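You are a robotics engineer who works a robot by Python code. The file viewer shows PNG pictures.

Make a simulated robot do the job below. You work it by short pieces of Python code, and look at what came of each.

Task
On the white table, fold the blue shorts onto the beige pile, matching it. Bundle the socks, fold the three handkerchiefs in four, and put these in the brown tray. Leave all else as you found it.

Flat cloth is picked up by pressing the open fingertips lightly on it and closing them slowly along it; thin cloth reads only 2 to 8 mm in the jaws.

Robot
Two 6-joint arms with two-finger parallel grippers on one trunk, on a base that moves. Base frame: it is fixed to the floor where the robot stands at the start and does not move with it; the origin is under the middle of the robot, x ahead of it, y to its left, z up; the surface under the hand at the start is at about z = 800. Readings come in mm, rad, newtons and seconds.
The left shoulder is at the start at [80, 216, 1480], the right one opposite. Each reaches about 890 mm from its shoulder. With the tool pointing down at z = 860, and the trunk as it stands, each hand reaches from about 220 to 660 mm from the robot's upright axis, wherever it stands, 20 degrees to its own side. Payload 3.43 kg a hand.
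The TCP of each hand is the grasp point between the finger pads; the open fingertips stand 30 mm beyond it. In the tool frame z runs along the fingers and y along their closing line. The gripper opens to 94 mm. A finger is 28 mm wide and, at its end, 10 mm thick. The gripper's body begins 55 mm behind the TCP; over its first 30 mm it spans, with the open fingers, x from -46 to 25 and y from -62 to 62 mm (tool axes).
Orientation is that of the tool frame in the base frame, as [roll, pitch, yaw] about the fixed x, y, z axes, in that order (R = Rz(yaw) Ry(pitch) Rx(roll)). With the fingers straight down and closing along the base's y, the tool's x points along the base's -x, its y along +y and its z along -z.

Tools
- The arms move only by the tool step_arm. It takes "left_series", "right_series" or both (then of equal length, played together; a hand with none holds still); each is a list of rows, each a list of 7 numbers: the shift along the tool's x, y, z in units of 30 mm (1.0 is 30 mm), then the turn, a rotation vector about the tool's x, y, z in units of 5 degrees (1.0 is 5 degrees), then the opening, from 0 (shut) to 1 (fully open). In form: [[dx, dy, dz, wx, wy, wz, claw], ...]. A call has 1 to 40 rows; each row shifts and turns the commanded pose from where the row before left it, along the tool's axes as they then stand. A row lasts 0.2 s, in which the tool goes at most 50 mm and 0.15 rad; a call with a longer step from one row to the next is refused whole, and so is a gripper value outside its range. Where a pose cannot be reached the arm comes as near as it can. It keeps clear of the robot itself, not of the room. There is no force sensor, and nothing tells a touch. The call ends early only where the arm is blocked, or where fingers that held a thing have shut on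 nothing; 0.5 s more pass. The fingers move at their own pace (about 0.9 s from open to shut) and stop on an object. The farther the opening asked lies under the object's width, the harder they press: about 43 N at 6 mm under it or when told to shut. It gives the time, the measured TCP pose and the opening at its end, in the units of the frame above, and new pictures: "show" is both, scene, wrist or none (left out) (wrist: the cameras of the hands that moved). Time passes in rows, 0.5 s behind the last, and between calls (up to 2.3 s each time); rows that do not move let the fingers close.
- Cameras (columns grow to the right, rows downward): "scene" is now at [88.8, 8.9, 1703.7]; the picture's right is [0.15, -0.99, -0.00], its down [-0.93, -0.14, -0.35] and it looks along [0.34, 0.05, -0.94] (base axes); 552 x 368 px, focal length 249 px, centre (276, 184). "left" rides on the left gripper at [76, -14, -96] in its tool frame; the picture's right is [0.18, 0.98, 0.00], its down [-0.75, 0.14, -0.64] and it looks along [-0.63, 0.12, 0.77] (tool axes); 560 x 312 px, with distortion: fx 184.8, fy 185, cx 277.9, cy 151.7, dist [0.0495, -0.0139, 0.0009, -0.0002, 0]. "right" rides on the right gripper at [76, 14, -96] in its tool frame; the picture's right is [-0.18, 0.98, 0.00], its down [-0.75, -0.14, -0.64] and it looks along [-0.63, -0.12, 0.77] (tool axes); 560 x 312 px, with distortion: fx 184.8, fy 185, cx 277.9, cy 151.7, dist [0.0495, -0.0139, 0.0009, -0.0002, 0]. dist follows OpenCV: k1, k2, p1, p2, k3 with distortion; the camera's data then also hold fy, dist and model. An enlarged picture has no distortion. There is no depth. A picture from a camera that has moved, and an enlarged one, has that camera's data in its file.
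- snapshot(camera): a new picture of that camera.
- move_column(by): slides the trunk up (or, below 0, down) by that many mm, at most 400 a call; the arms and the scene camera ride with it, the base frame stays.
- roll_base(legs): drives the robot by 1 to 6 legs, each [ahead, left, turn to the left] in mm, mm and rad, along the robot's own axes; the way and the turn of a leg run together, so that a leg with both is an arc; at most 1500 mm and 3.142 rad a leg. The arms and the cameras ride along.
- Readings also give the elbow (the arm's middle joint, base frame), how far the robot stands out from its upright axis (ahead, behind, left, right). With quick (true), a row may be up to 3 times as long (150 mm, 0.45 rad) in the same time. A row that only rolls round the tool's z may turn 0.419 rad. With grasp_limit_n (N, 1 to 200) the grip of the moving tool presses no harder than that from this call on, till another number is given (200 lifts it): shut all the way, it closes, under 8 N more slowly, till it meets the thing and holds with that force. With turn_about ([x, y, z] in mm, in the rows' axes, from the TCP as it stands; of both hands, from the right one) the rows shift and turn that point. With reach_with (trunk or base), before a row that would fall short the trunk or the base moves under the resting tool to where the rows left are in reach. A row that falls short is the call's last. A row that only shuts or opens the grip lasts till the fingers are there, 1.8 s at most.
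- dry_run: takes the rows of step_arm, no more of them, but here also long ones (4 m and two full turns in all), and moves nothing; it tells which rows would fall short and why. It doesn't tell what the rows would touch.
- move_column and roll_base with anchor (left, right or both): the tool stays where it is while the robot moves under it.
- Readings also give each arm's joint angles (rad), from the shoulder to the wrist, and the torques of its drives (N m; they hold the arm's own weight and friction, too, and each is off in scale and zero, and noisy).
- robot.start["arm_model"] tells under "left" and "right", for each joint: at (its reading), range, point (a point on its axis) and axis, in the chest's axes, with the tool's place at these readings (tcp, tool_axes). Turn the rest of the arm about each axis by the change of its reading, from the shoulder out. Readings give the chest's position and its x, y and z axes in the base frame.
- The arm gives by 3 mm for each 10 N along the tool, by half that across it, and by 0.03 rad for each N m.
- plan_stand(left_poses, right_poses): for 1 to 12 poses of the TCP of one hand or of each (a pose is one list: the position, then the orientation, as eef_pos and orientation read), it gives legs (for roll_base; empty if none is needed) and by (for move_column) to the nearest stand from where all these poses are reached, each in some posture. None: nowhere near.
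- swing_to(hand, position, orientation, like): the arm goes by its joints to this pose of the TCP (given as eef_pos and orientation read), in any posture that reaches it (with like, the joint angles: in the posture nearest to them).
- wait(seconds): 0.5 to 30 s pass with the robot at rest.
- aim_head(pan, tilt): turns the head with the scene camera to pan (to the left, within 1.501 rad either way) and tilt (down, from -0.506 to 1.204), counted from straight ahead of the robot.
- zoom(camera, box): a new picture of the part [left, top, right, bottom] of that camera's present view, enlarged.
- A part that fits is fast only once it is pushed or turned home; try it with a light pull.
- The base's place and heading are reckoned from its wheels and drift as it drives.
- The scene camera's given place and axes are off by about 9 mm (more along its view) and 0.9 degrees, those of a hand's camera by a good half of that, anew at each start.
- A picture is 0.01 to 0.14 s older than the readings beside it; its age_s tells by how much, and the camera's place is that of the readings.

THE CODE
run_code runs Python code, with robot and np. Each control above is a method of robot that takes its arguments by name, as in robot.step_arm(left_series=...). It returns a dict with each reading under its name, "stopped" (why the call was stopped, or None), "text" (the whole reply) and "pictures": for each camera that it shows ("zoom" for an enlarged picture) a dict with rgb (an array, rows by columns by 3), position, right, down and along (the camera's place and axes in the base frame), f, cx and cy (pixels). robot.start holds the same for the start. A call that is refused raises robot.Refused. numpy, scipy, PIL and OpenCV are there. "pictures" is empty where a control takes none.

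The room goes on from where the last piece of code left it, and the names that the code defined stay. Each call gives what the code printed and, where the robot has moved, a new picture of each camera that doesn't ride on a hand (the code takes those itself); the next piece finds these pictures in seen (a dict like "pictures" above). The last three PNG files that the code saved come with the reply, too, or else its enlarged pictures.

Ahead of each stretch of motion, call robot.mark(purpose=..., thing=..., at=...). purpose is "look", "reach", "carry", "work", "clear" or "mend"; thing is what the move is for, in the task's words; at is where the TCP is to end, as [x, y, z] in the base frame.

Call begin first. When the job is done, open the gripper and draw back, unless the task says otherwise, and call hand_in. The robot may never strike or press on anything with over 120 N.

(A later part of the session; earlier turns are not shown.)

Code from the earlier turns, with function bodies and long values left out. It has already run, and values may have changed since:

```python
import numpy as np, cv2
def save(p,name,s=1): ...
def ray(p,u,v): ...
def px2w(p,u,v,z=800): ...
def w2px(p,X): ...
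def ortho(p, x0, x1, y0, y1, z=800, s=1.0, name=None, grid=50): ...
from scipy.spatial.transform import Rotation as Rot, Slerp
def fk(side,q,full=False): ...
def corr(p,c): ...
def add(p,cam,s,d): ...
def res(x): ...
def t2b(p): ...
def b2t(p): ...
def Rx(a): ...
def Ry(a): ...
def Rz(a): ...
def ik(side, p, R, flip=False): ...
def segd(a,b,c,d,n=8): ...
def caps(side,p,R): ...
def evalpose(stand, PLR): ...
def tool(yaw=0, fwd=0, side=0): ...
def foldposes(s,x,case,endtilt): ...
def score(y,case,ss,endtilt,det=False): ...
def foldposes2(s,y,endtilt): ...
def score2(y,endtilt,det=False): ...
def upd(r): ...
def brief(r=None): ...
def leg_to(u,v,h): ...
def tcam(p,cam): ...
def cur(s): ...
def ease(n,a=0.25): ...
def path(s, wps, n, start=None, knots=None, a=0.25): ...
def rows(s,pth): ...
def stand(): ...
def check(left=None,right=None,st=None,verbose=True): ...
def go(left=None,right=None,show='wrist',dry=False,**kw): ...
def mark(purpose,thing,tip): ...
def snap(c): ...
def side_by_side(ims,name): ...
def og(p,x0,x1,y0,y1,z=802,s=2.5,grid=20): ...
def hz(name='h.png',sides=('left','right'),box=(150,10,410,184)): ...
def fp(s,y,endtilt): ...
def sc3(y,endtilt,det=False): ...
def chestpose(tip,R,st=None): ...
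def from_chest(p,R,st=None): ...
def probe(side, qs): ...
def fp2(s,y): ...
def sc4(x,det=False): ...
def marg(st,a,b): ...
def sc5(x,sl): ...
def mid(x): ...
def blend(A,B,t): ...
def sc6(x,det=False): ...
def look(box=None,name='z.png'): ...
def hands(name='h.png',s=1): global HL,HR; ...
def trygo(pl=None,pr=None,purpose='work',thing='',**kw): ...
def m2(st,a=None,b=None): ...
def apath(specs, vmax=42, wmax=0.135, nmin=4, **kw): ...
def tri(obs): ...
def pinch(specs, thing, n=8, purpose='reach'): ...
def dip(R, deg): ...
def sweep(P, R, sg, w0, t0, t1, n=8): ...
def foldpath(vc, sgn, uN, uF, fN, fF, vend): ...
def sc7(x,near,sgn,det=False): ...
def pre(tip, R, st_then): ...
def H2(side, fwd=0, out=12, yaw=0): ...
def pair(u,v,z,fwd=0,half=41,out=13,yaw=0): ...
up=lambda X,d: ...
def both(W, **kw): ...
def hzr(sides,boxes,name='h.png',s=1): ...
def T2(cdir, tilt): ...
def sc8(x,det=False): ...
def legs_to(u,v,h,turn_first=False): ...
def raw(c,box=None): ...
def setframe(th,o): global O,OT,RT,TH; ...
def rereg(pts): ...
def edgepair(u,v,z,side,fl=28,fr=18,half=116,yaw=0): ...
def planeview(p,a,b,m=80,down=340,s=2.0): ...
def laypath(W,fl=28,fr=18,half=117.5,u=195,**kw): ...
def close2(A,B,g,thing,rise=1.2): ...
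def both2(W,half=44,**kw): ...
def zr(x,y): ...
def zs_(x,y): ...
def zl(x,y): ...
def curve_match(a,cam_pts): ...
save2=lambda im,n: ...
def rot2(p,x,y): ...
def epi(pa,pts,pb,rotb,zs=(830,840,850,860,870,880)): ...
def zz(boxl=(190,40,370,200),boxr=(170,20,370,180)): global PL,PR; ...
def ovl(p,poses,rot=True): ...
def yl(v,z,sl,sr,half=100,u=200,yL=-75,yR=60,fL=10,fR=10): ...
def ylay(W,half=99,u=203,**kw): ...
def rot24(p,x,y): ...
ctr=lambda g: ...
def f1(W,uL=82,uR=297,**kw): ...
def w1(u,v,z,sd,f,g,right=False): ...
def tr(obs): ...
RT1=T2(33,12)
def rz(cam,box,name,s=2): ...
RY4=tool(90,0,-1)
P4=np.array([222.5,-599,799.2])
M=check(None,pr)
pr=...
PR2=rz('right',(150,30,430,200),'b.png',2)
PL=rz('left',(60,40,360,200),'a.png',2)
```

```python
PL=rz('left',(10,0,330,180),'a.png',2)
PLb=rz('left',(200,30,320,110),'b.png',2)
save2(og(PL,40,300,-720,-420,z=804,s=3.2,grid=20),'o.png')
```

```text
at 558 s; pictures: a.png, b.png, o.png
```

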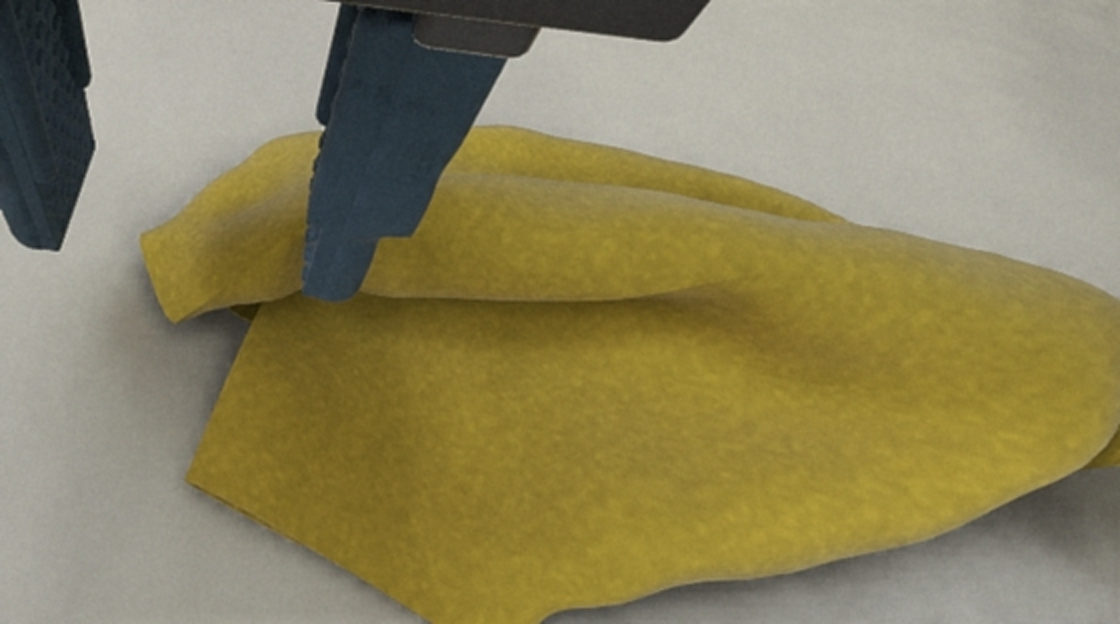

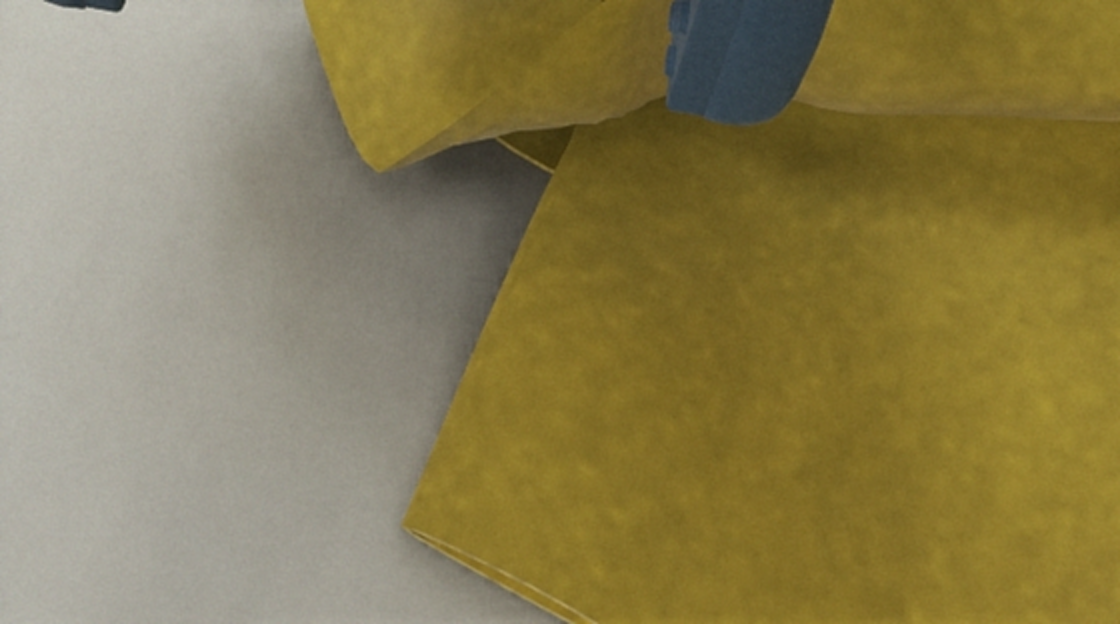

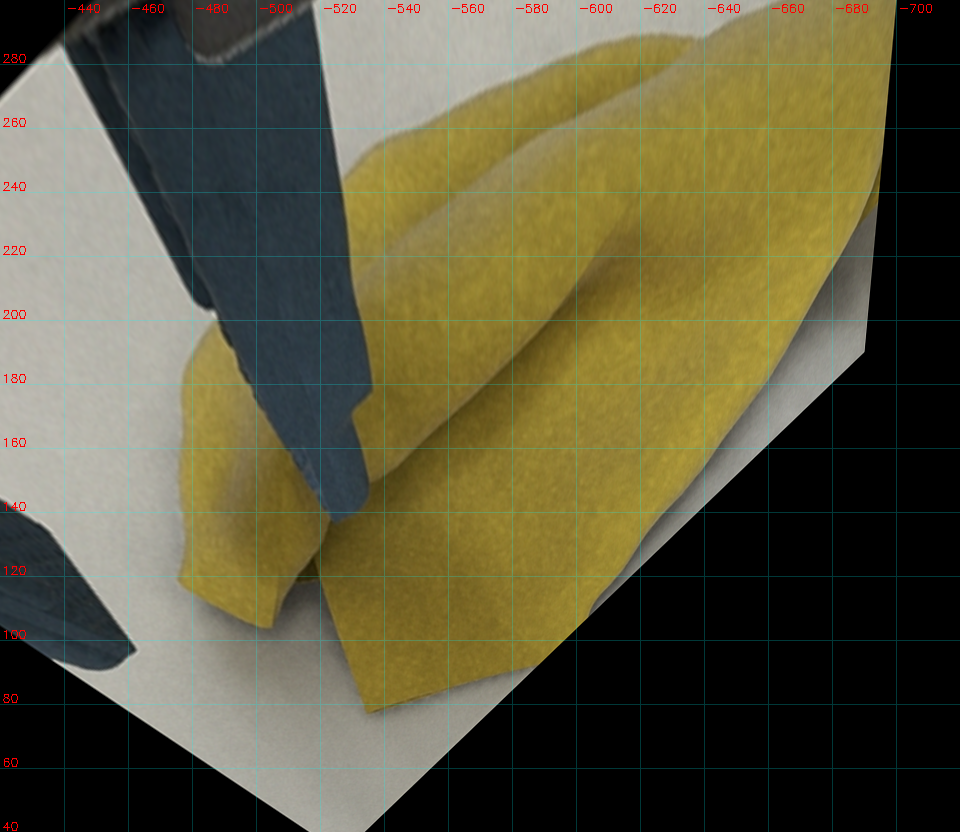

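```python
pl,pr=apath({'right':[(np.array([222,-678,880.]),tool(128,0,9),0),(np.array([236,-664,940.]),tool(138,0,10),0)]},vmax=16,wmax=0.08,nmin=8)
print(len(pr)); ok=trygo(None,pr,'mend','yellow handkerchief')
hands('h.png',1.5)
PL=rz('left',(10,0,330,180),'a.png',2)
Z=look((150,110,330,250),'z.png')
```

```text
9
clear 93 | L reach 205 joint 0.39 elbow 183 | R reach 179 joint 0.09 elbow 186 [0 0 0 0 0 8 0]
t 560.3 stopped None base [152.3, -891.8, 0.796] chest [149.6, -892.4, 1405.0]
left tip [ 101.2 -506.3  856.5] zax [ 0.17  0.12 -0.98] w 49.0 q [-0.264, 0.014, 0.0, 1.81, -0.054, -1.623, 0.223] tq [0.92, 8.31, 1.27, 6.66, -0.13, 0.18, 0.0] ('cmd err', array([1.4, 0.6, 0.6]))
right tip [ 237.  -665.2  940.5] zax [-0.    0.17 -0.99] w 2.4 q [-0.241, 0.195, 0.0, 1.862, 0.12, -1.927, -1.51] tq [0.2, 11.25, -0.19, 6.12, 0.17, 0.26, -0.17] ('cmd err', array([ 1.1, -1. ,  0.6]))
at 561 s; pictures: scene, h.png, a.png, z.png
```

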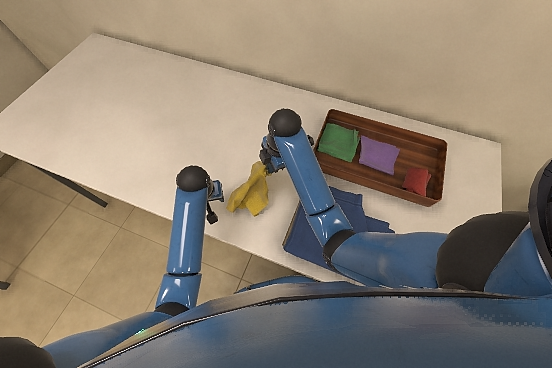

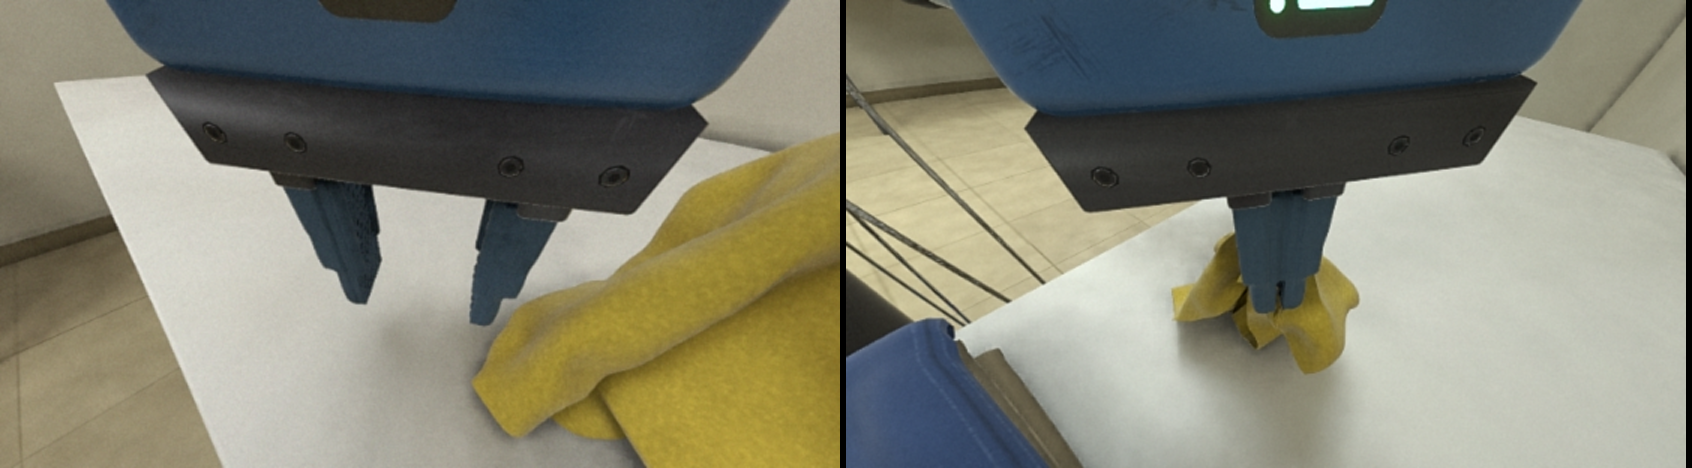

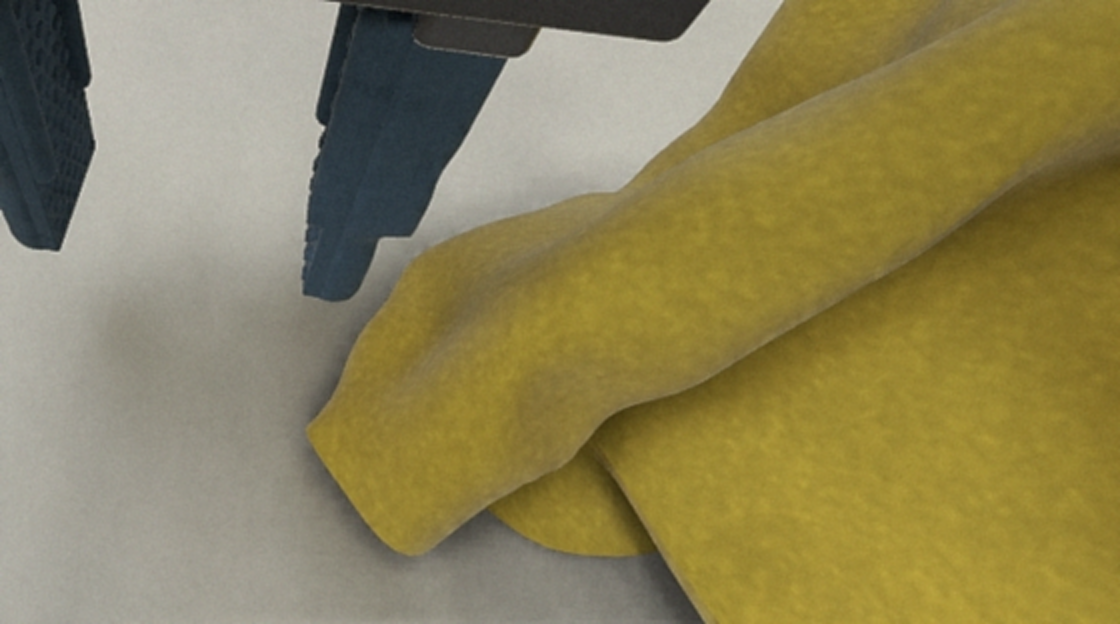

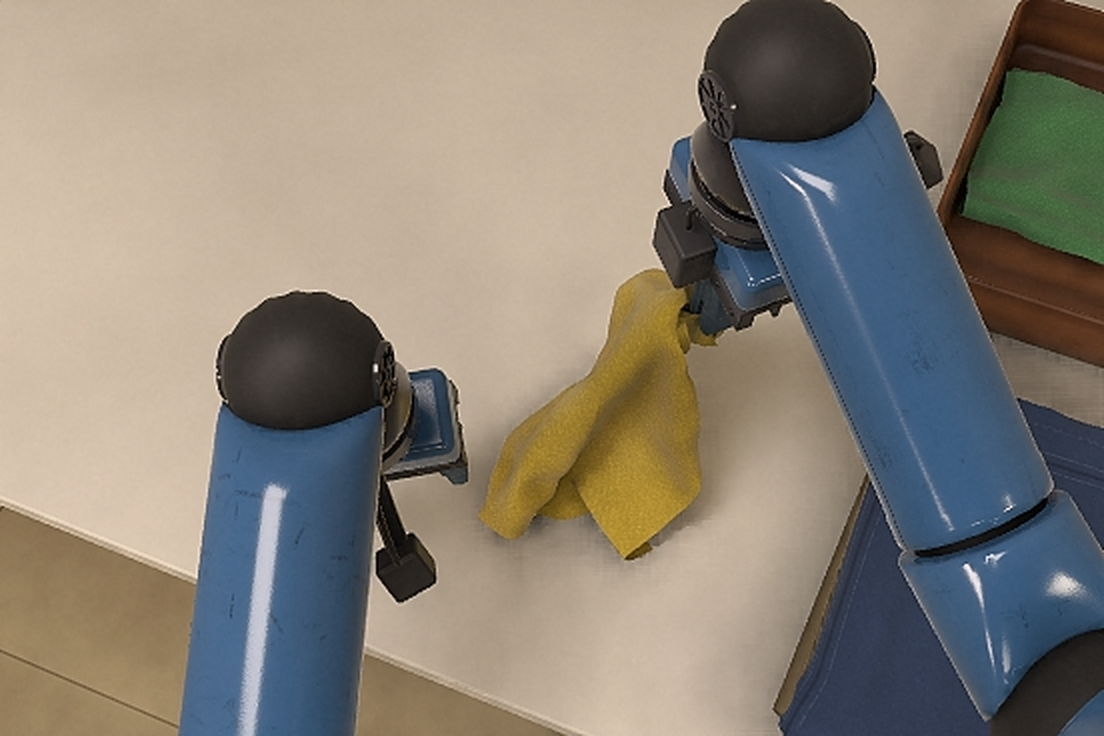

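```python
Z=look((240,145,285,185),'z.png')
Z2=look((222,175,282,220),'c.png')
PR=rz('right',(200,50,360,170),'b.png',2)
```

```text
at 561 s; pictures: z.png, c.png, b.png
```

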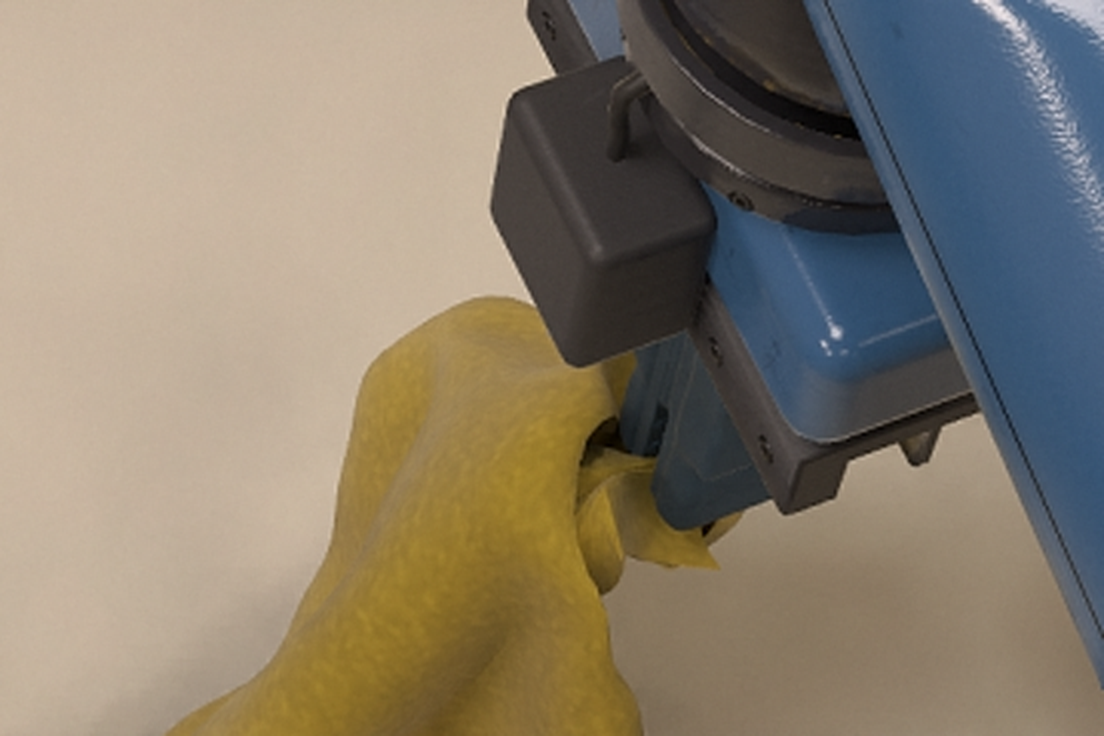

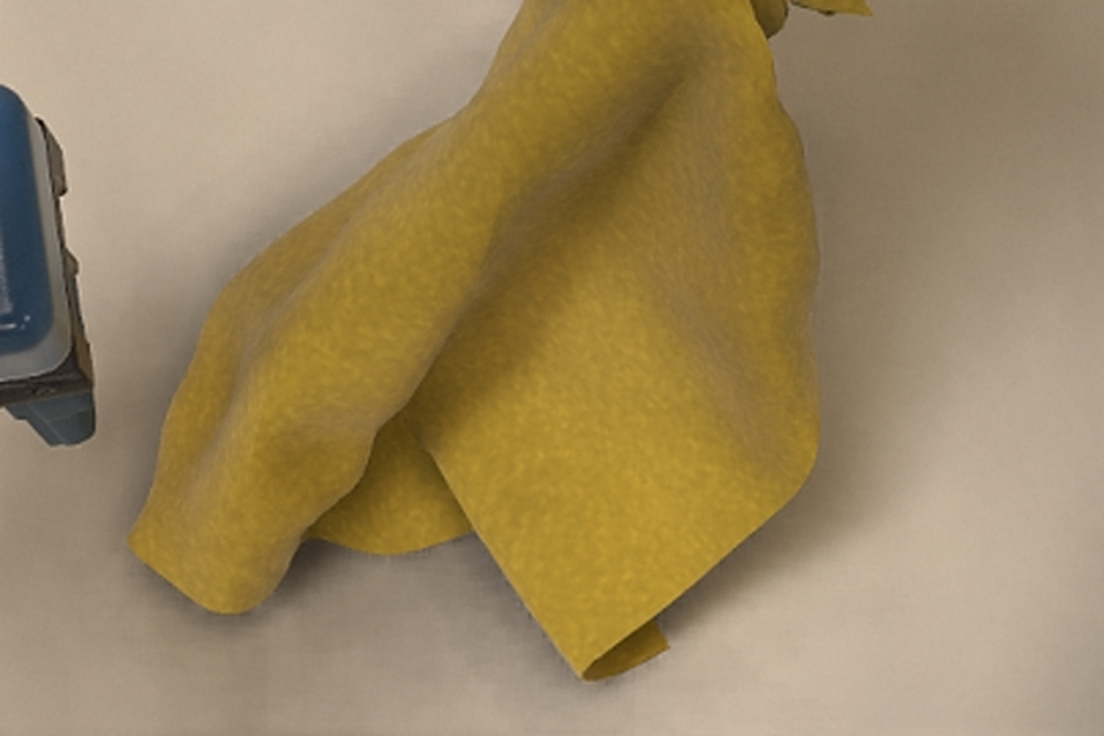

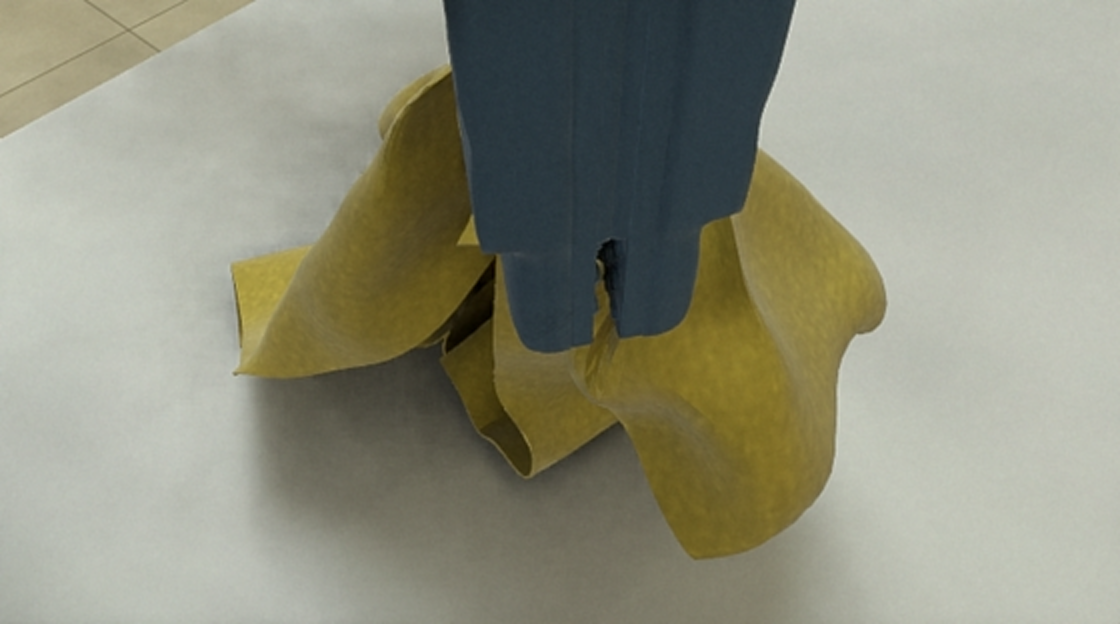

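```python
h=lambda x,y:((x-0.5)/2,(y-0.5)/2)
print('C',tr([(Z2,*h(584,680)),(PR,*rot2(PR,231,264))]))
print('tip',tr([(Z2,*h(668,648)),(PR,*rot2(PR,240,347))]), px2w(Z2,*h(668,648),z=802).round(), px2w(PR,*rot2(PR,240,347),z=802).round())
print('D',tr([(Z2,*h(806,482)),(PR,*rot2(PR,236,374))]))
print('Y4',tr([(Z,*h(719,569)),(PR,*rot2(PR,458,244))]))
print('P',tr([(Z2,*h(128,542)),(PL,*rot2(PL,307,430))]),tr([(Z2,*h(235,614)),(PL,*rot2(PL,415,555))]))
print('creaseTop',tr([(Z2,*h(428,447)),(PL,*rot2(PL,597,443))]))
print(Z['position'],PR['position'],PL['position'])
```

```text
C ([111.0, -647.0, 808.0], [1.2, 1.2])
tip ([128.0, -658.0, 795.0], [0.5, 0.5]) [ 126. -660.  802.] [ 132. -660.  802.]
D ([159.0, -679.0, 838.0], [0.9, 0.9])
Y4 ([220.0, -672.0, 932.0], [0.6, 0.6])
P ([97.0, -551.0, 825.0], [1.4, 1.4]) ([91.0, -579.0, 828.0], [0.6, 0.6])
creaseTop ([143.0, -598.0, 818.0], [0.8, 0.8])
[-128.26756957 -832.57759018 1627.23033693] [ 282.76604839 -747.35184373 1053.84287294] [  29.64943601 -575.08256725  964.94146679]
at 561 s; pictures: none, as the robot has not moved
```

```python
pl,pr=apath({'right':[(np.array([255,-648,980.]),tool(143,8,10),0),(np.array([272,-630,1025.]),tool(148,16,10),0)]},vmax=16,wmax=0.08,nmin=8)
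print(len(pr)); ok=trygo(None,pr,'mend','yellow handkerchief')
hands('h.png',1.5)
PR=rz('right',(200,40,380,180),'b.png',2)
Z=look((200,120,310,220),'z.png')
```

```text
8
clear 114 | L reach 205 joint 0.39 elbow 183 | R reach 219 joint 0.04 elbow 197 [0 0 0 0 0 7 0]
t 562.7 stopped None base [152.3, -891.8, 0.796] chest [149.7, -892.3, 1405.0]
left tip [ 101.3 -506.3  856.5] zax [ 0.17  0.12 -0.98] w 49.0 q [-0.264, 0.014, 0.0, 1.81, -0.054, -1.623, 0.223] tq [0.48, 8.35, 1.11, 6.31, -0.13, 0.18, 0.0] ('cmd err', array([1.5, 0.6, 0.6]))
right tip [ 272.6 -630.9 1025.4] zax [ 0.28  0.17 -0.95] w 2.4 q [-0.351, 0.314, 0.0, 1.958, -0.14, -1.965, -1.674] tq [-0.02, 12.98, -0.15, 6.03, -0.08, 0.43, -0.2] ('cmd err', array([ 0.6, -0.9,  0.4]))
at 564 s; pictures: scene, h.png, b.png, z.png
```

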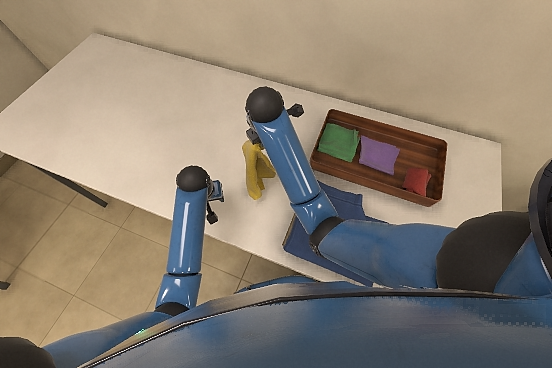

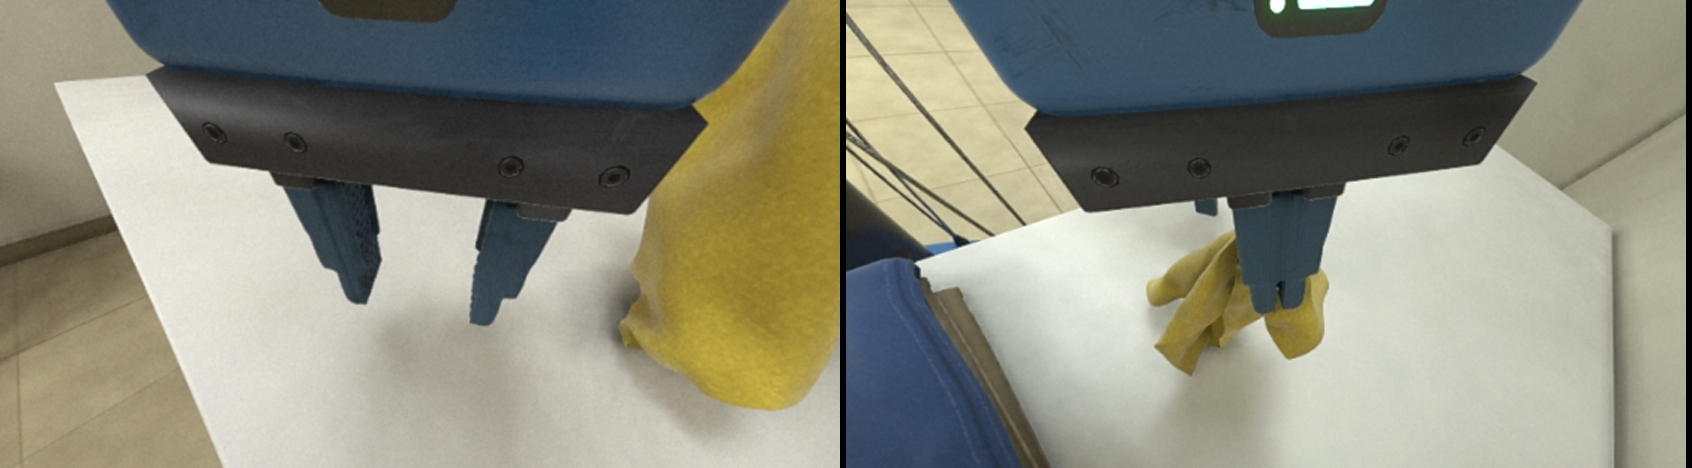

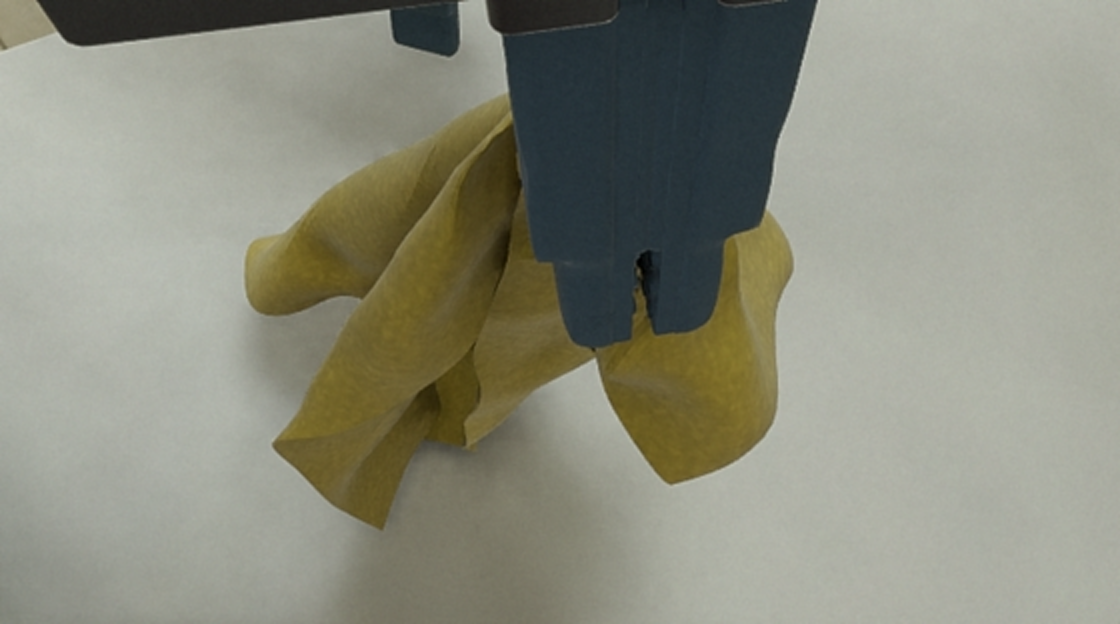

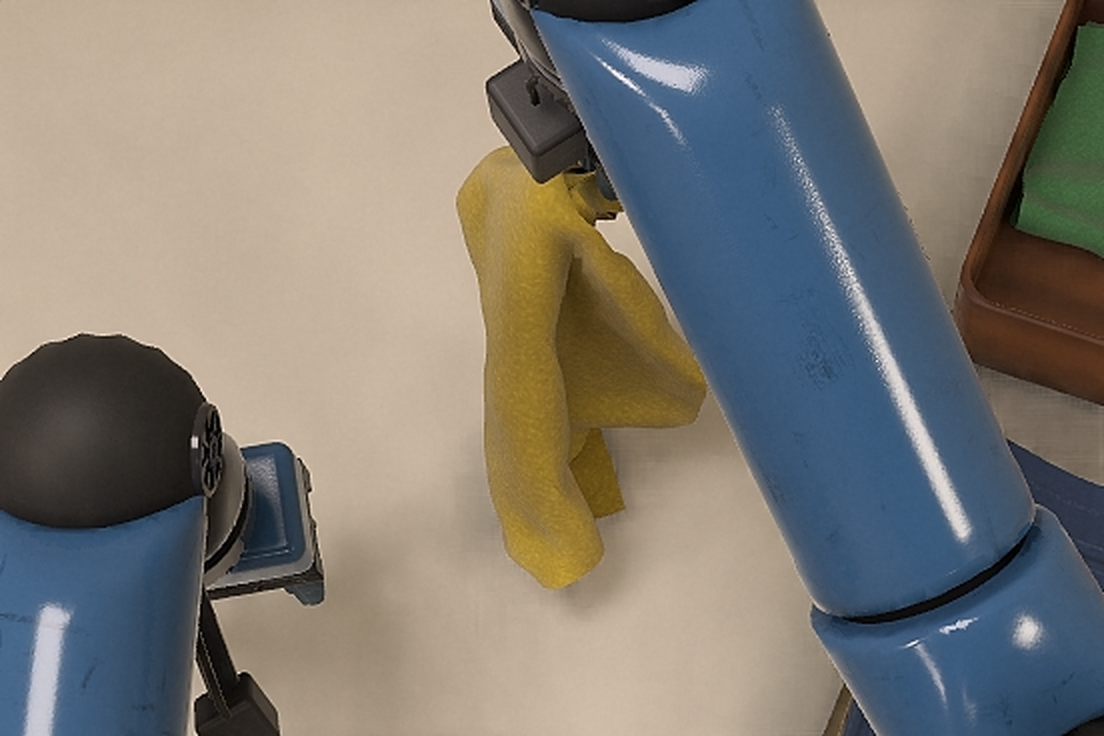

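```python
Z=look((240,128,280,160),'z.png')
Z2=look((238,150,288,205),'c.png')
PRb=rz('right',(275,50,365,130),'b.png',2)
```

```text
at 564 s; pictures: z.png, c.png, b.png
```

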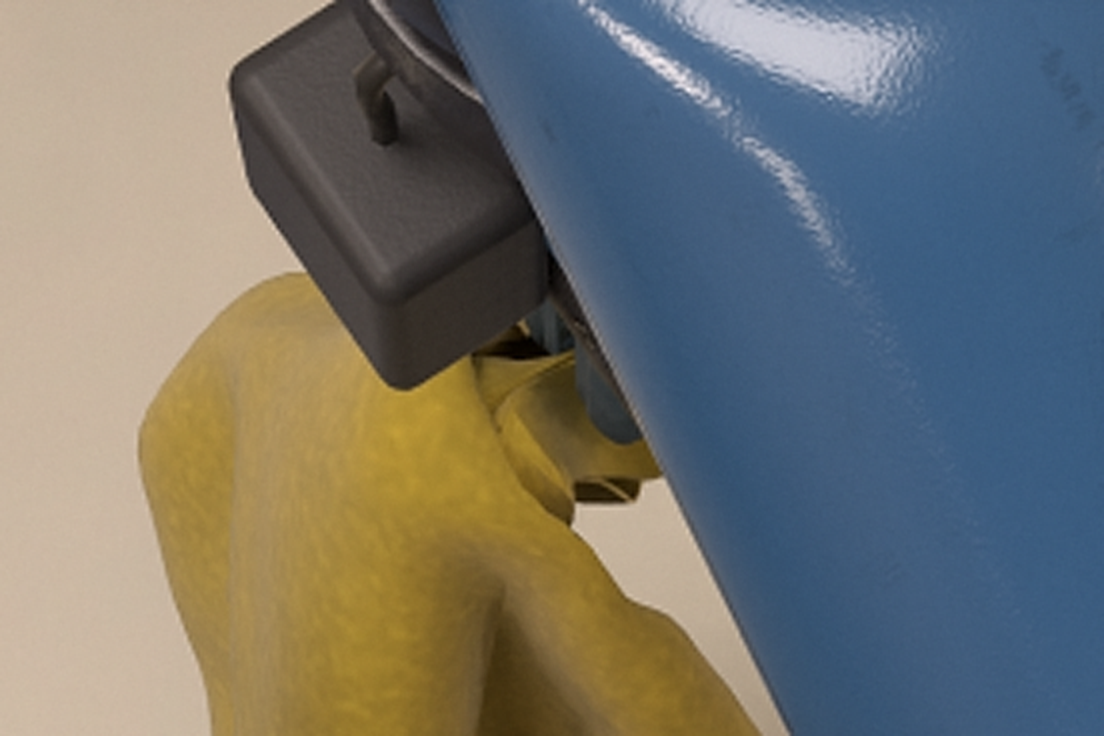

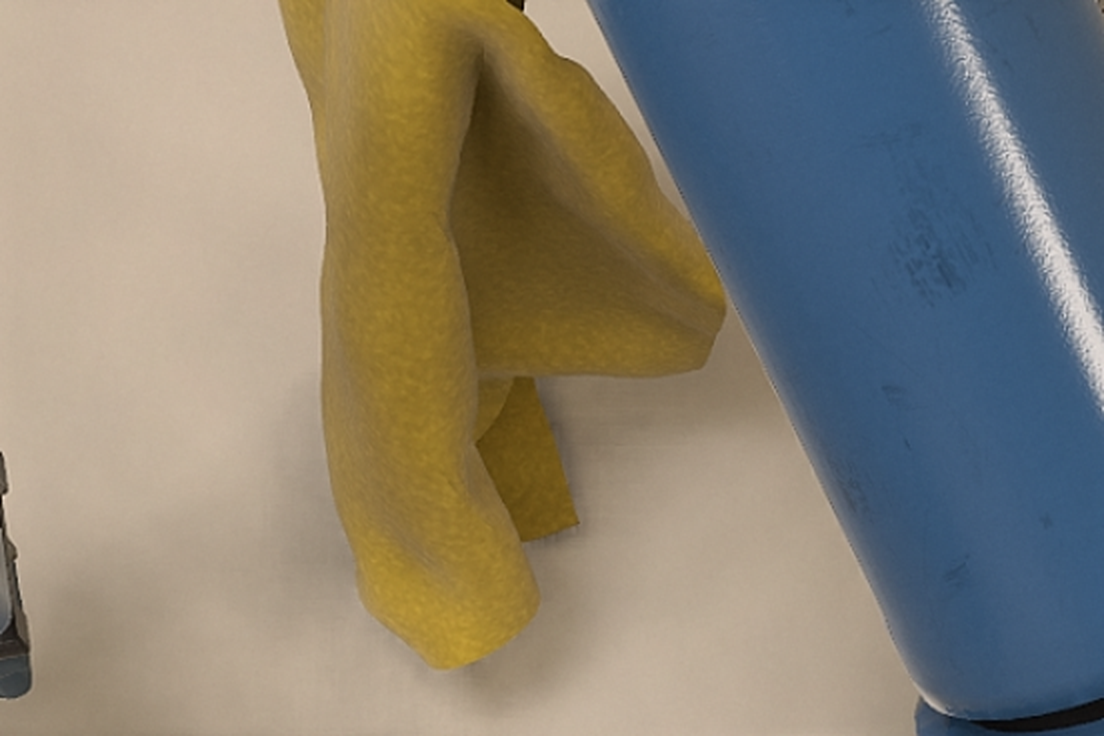

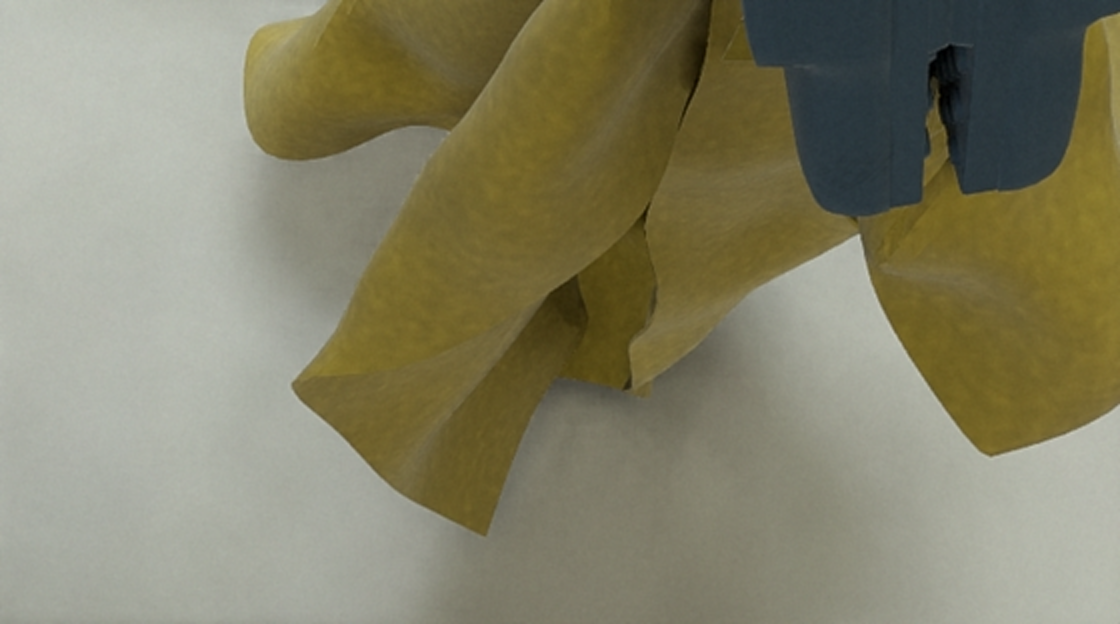

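```python
for nm,a in dict(a=(703,372),b=(725,315),c=(712,340)).items():
    for n2,b in dict(tip=(487,535),mid=(400,490),D=(293,384)).items():
        print(nm,n2,tr([(Z2,*h(*a)),(PRb,*rot2(PRb,*b))]))
print('Y1',px2w(Z2,*h(578,523),z=802).round(), tr([(Z2,*h(578,523)),(PRb,*rot2(PRb,560,378))]))
print('Y3?',px2w(PRb,*rot2(PRb,630,388),z=803).round(),px2w(PRb,*rot2(PRb,648,395),z=803).round())
print('P',tr([(Z2,*h(440,668)),(PRb,*rot2(PRb,250,35))]),tr([(Z2,*h(538,600)),(PRb,*rot2(PRb,275,155))]))
print(PRb['position'])
```

```text
a tip ([271.0, -656.0, 823.0], [3.6, 3.6])
a mid ([256.0, -665.0, 852.0], [0.7, 0.7])
a D ([237.0, -674.0, 891.0], [0.1, 0.1])
b tip ([273.0, -661.0, 855.0], [3.9, 3.9])
b mid ([260.0, -670.0, 880.0], [1.2, 1.2])
b D ([242.0, -678.0, 914.0], [0.7, 0.7])
c tip ([272.0, -658.0, 841.0], [3.4, 3.4])
c mid ([258.0, -667.0, 868.0], [0.6, 0.6])
c D ([240.0, -676.0, 904.0], [0.0, 0.0])
Y1 [ 225. -641.  802.] ([247.0, -617.0, 753.0], [11.6, 11.6])
Y3? [ 264. -607.  803.] [ 268. -605.  803.]
P ([158.0, -634.0, 839.0], [2.2, 2.2]) ([185.0, -647.0, 839.0], [0.8, 0.8])
[ 291.41508185 -706.86049391 1150.29836726]
at 564 s; pictures: none, as the robot has not moved
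```

```python
st=stand(); print(st)
def ev(L=None,Rr=None):
    PLR={}
    for s,X in (('left',L),('right',Rr)):
        tip,R=X[:2] if X is not None else cur(s); PLR[s]=(np.array(tip,float)-30*R[:,2],R)
    o,cl=evalpose(stand(),PLR); return round(cl),{k:(np.round(v[0],2).tolist(),round(v[1]),round(v[2],2),round(v[3])) for k,v in o.items() if (k=='left' and L is not None) or (k=='right' and Rr is not None)}
for p in [(272,-630,1075),(300,-560,1075),(330,-520,1075),(330,-520,1110),(350,-480,1110),(380,-560,1110)]:
    for f,s in [(10,12),(14,18),(18,22)]:
        print(p,f,s,ev(None,(p,tool(90,f,s))))
def frame(z,hdir):
    z=np.array(z,float); z/=np.linalg.norm(z); x=-np.array(hdir,float); x-=z*(x@z); x/=np.linalg.norm(x); return np.c_[x,np.cross(z,x),z]
for az in (0,30,50):
  for el in (10,25):
    z=Rz(np.radians(az))@np.array([np.cos(np.radians(el)),0,-np.sin(np.radians(el))]); hd=Rz(np.radians(az))@np.array([0,.5,.87])
    print(az,el,ev(((280,-550,900),frame(z,hd)),((330,-520,1085),tool(90,14,18))))
```

```text
(np.float64(-218.88238784989113), np.float64(-876.6530641476357), np.float64(0.6063949388556236), np.float64(1405.0))
(272, -630, 1075) 10 12 (125, {'right': ([-0.29, 0.42, 0.0, 1.99, -0.01, -2.14, -0.66], 250, np.float64(-0.13), 230)})
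(272, -630, 1075) 14 18 (123, {'right': ([-0.29, 0.35, 0.0, 2.08, -0.0, -2.03, -0.64], 274, np.float64(-0.02), 217)})
(272, -630, 1075) 18 22 (119, {'right': ([-0.3, 0.28, 0.0, 2.14, -0.03, -1.93, -0.62], 290, np.float64(0.07), 208)})
(300, -560, 1075) 10 12 (120, {'right': ([-0.34, 0.58, 0.0, 1.7, -0.02, -2.01, -0.62], 179, np.float64(-0.0), 262)})
(300, -560, 1075) 14 18 (114, {'right': ([-0.34, 0.5, 0.0, 1.81, -0.02, -1.91, -0.6], 204, np.float64(0.09), 245)})
(300, -560, 1075) 18 22 (107, {'right': ([-0.35, 0.44, 0.0, 1.88, -0.05, -1.83, -0.58], 221, np.float64(0.18), 234)})
(330, -520, 1075) 10 12 (142, {'right': ([-0.34, 0.7, 0.0, 1.47, -0.02, -1.9, -0.62], 130, np.float64(0.1), 292)})
(330, -520, 1075) 14 18 (135, {'right': ([-0.34, 0.62, 0.0, 1.59, -0.02, -1.82, -0.6], 155, np.float64(0.19), 271)})
(330, -520, 1075) 18 22 (127, {'right': ([-0.35, 0.56, 0.0, 1.67, -0.05, -1.74, -0.58], 172, np.float64(0.27), 257)})
(330, -520, 1110) 10 12 (157, {'right': ([-0.34, 0.75, 0.0, 1.5, -0.02, -1.98, -0.62], 135, np.float64(0.03), 305)})
(330, -520, 1110) 14 18 (149, {'right': ([-0.34, 0.67, 0.0, 1.62, -0.02, -1.9, -0.6], 161, np.float64(0.11), 284)})
(330, -520, 1110) 18 22 (141, {'right': ([-0.35, 0.61, 0.0, 1.7, -0.05, -1.83, -0.58], 180, np.float64(0.18), 269)})
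(350, -480, 1110) 10 12 (161, {'right': ([-0.35, 0.87, 0.0, 1.27, -0.02, -1.86, -0.61], 92, np.float64(0.15), 338)})
(350, -480, 1110) 14 18 (156, {'right': ([-0.35, 0.78, 0.0, 1.41, -0.03, -1.79, -0.59], 118, np.float64(0.21), 313)})
(350, -480, 1110) 18 22 (151, {'right': ([-0.36, 0.71, 0.0, 1.5, -0.05, -1.73, -0.56], 136, np.float64(0.28), 295)})
(380, -560, 1110) 10 12 (193, {'right': ([-0.22, 0.75, 0.0, 1.5, 0.01, -1.98, -0.72], 135, np.float64(0.03), 306)})
(380, -560, 1110) 14 18 (196, {'right': ([-0.21, 0.67, 0.0, 1.62, 0.03, -1.9, -0.7], 160, np.float64(0.11), 285)})
(380, -560, 1110) 18 22 (192, {'right': ([-0.22, 0.61, 0.0, 1.7, 0.02, -1.82, -0.68], 179, np.float64(0.18), 270)})
0 10 (182, {'left': ([-0.3, 0.0, 0.0, 1.36, 1.65, -0.31, -1.18], 108, np.float64(0.67), 183), 'right': ([-0.34, 0.63, 0.0, 1.6, -0.02, -1.84, -0.6], 157, np.float64(0.17), 275)})
0 25 (155, {'left': ([-0.31, 0.01, 0.0, 1.53, 0.58, -0.5, -0.08], 142, np.float64(0.66), 183), 'right': ([-0.34, 0.63, 0.0, 1.6, -0.02, -1.84, -0.6], 157, np.float64(0.17), 275)})
30 10 (136, {'left': ([-0.64, 0.05, 0.0, 1.31, -1.59, -0.55, 2.23], 99, np.float64(0.33), 185), 'right': ([-0.34, 0.63, 0.0, 1.6, -0.02, -1.84, -0.6], 157, np.float64(0.17), 275)})
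30 25 (98, {'left': ([-0.61, 0.05, 0.0, 1.49, -0.85, -0.65, 1.55], 133, np.float64(0.36), 185), 'right': ([-0.34, 0.63, 0.0, 1.6, -0.02, -1.84, -0.6], 157, np.float64(0.17), 275)})
50 10 (91, {'left': ([-0.78, 0.23, 0.0, 1.08, -1.53, -1.03, 2.31], 62, np.float64(0.19), 200), 'right': ([-0.34, 0.63, 0.0, 1.6, -0.02, -1.84, -0.6], 157, np.float64(0.17), 275)})
50 25 (57, {'left': ([-0.75, 0.2, 0.0, 1.3, -1.1, -1.04, 1.95], 97, np.float64(0.22), 198), 'right': ([-0.34, 0.63, 0.0, 1.6, -0.02, -1.84, -0.6], 157, np.float64(0.17), 275)})
at 564 s; pictures: none, as the robot has not moved
```

```python
def LA(az,el,roll):
    # tool pointing along azimuth az, el below horizontal; hem direction rolled from vertical toward the left by roll
    z=Rz(np.radians(az))@np.array([np.cos(np.radians(el)),0,-np.sin(np.radians(el))]); hd=Rz(np.radians(az))@np.array([0,np.sin(np.radians(roll)),np.cos(np.radians(roll))])
    return frame(z,hd)
RL=LA(14,26,15)
Rm=Slerp([0,1],Rot.from_matrix([RT1,RL]))
pl,pr=apath({'left':[(np.array([100,-512,880.]),Rm(0.3).as_matrix(),55),(np.array([120,-535,908.]),Rm(0.7).as_matrix(),64),(np.array([185,-545,918.]),RL,70)],
             'right':[(np.array([295,-600,1075.]),tool(128,16,15),0),(np.array([330,-535,1100.]),tool(98,12,13),0),(np.array([345,-500,1105.]),tool(80,10,12),0)]},vmax=18,wmax=0.085,nmin=12,knots=[0,.35,.72,1])
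print(len(pr)); M=check(pl,pr)
if M[:,0].min()>10 and M[:,5].min()>0.0:
    ok=trygo(pl,pr,'mend','yellow handkerchief')
    robot.wait(seconds=0.5) if False else None
    hands('h.png',1.5)
    PL=rz('left',(150,30,410,230),'a.png',2)
    Z=look((170,90,290,210),'z.png')
```

```text
22
clear 126 | L reach 207 joint 0.40 elbow 181 | R reach 110 joint 0.01 elbow 212 [ 0  0  0  5 21  9  0]
clear 126 | L reach 207 joint 0.40 elbow 181 | R reach 110 joint 0.01 elbow 212 [ 0  0  0  5 21  9  0]
t 568.7 stopped None base [152.3, -891.8, 0.796] chest [149.6, -892.3, 1405.1]
left tip [ 186.3 -545.   918.6] zax [ 0.87  0.22 -0.44] w 69.0 q [-0.386, -0.253, 0.0, 1.868, -0.044, -0.499, 0.335] tq [0.12, 5.12, 1.05, 7.11, -0.16, 1.11, 0.06] ('cmd err', array([1.4, 0. , 0.6]))
right tip [ 346.2 -500.6 1105.8] zax [ 0.18  0.2  -0.96] w 2.4 q [-0.337, 0.806, 0.0, 1.375, -0.028, -1.906, -0.445] tq [-0.16, 19.96, -0.17, 6.48, 0.01, 0.29, -0.18] ('cmd err', array([ 1. , -0.6,  0.8]))
at 570 s; pictures: scene, h.png, a.png, z.png
```

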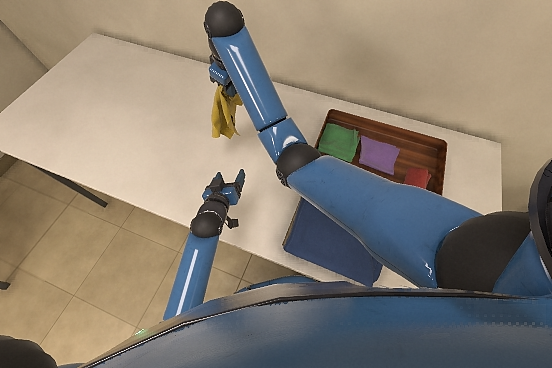

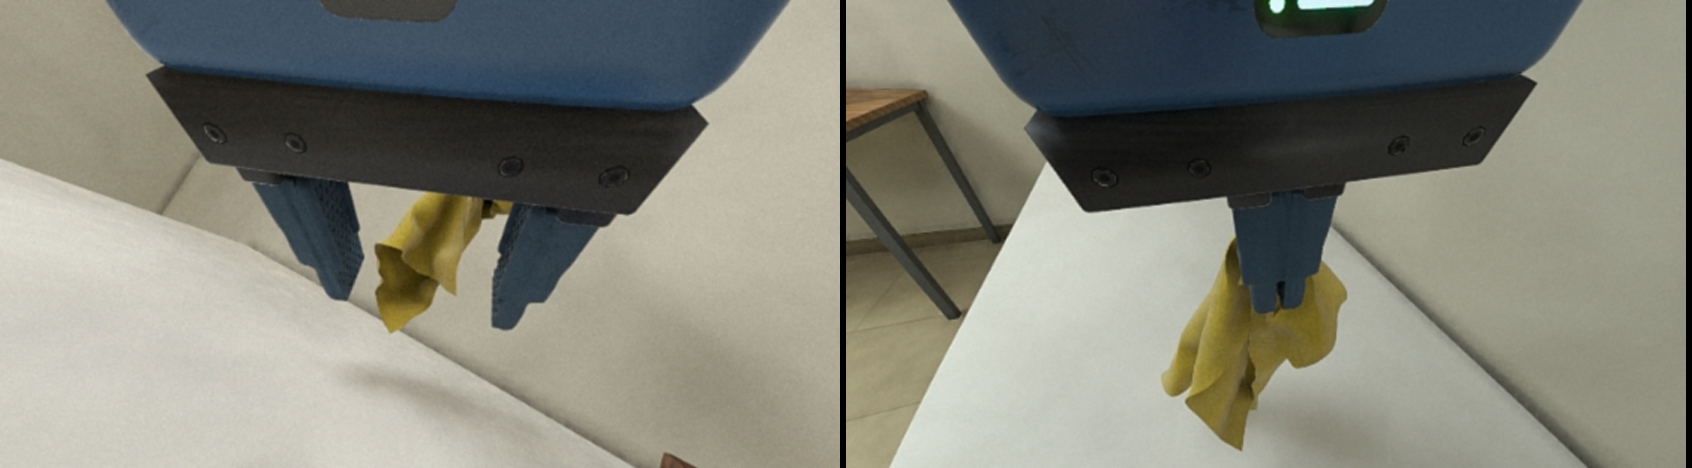

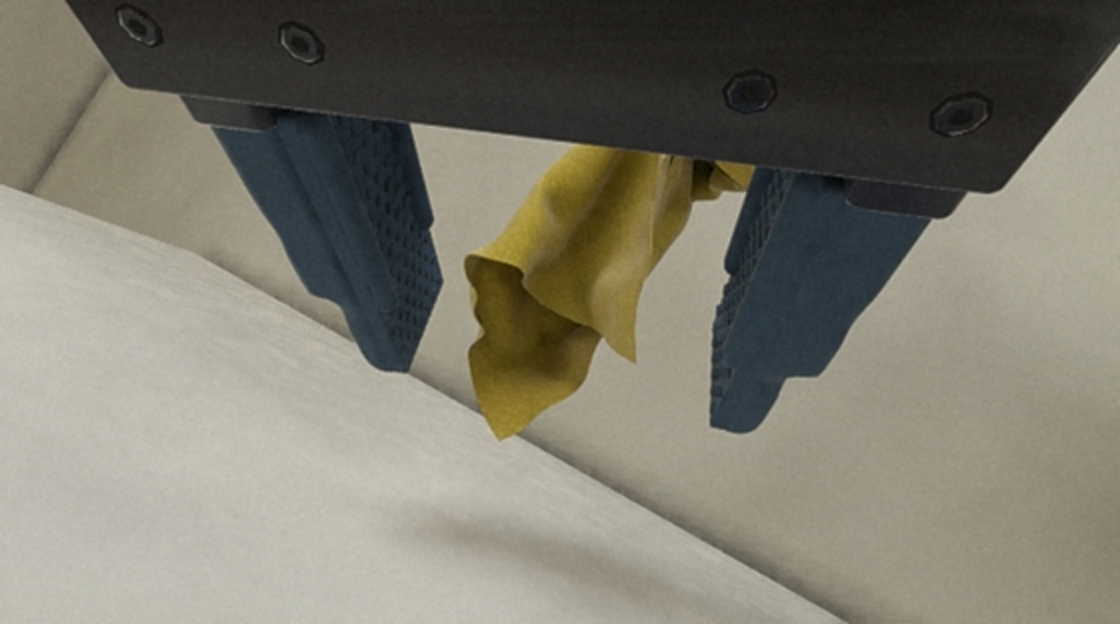

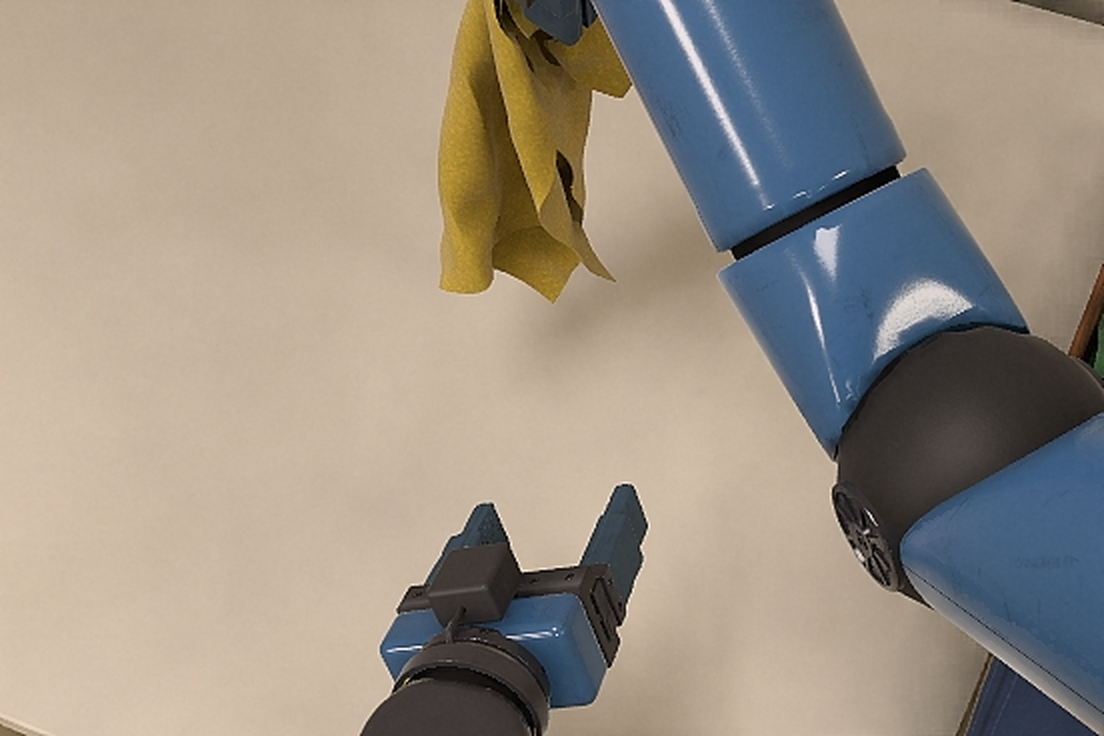

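```python
PL=rz('left',(235,85,325,185),'a.png',2)
PR=rz('right',(255,0,365,150),'b.png',2)
Z=look((205,80,255,145),'z.png')
```

```text
at 570 s; pictures: a.png, b.png, z.png
```

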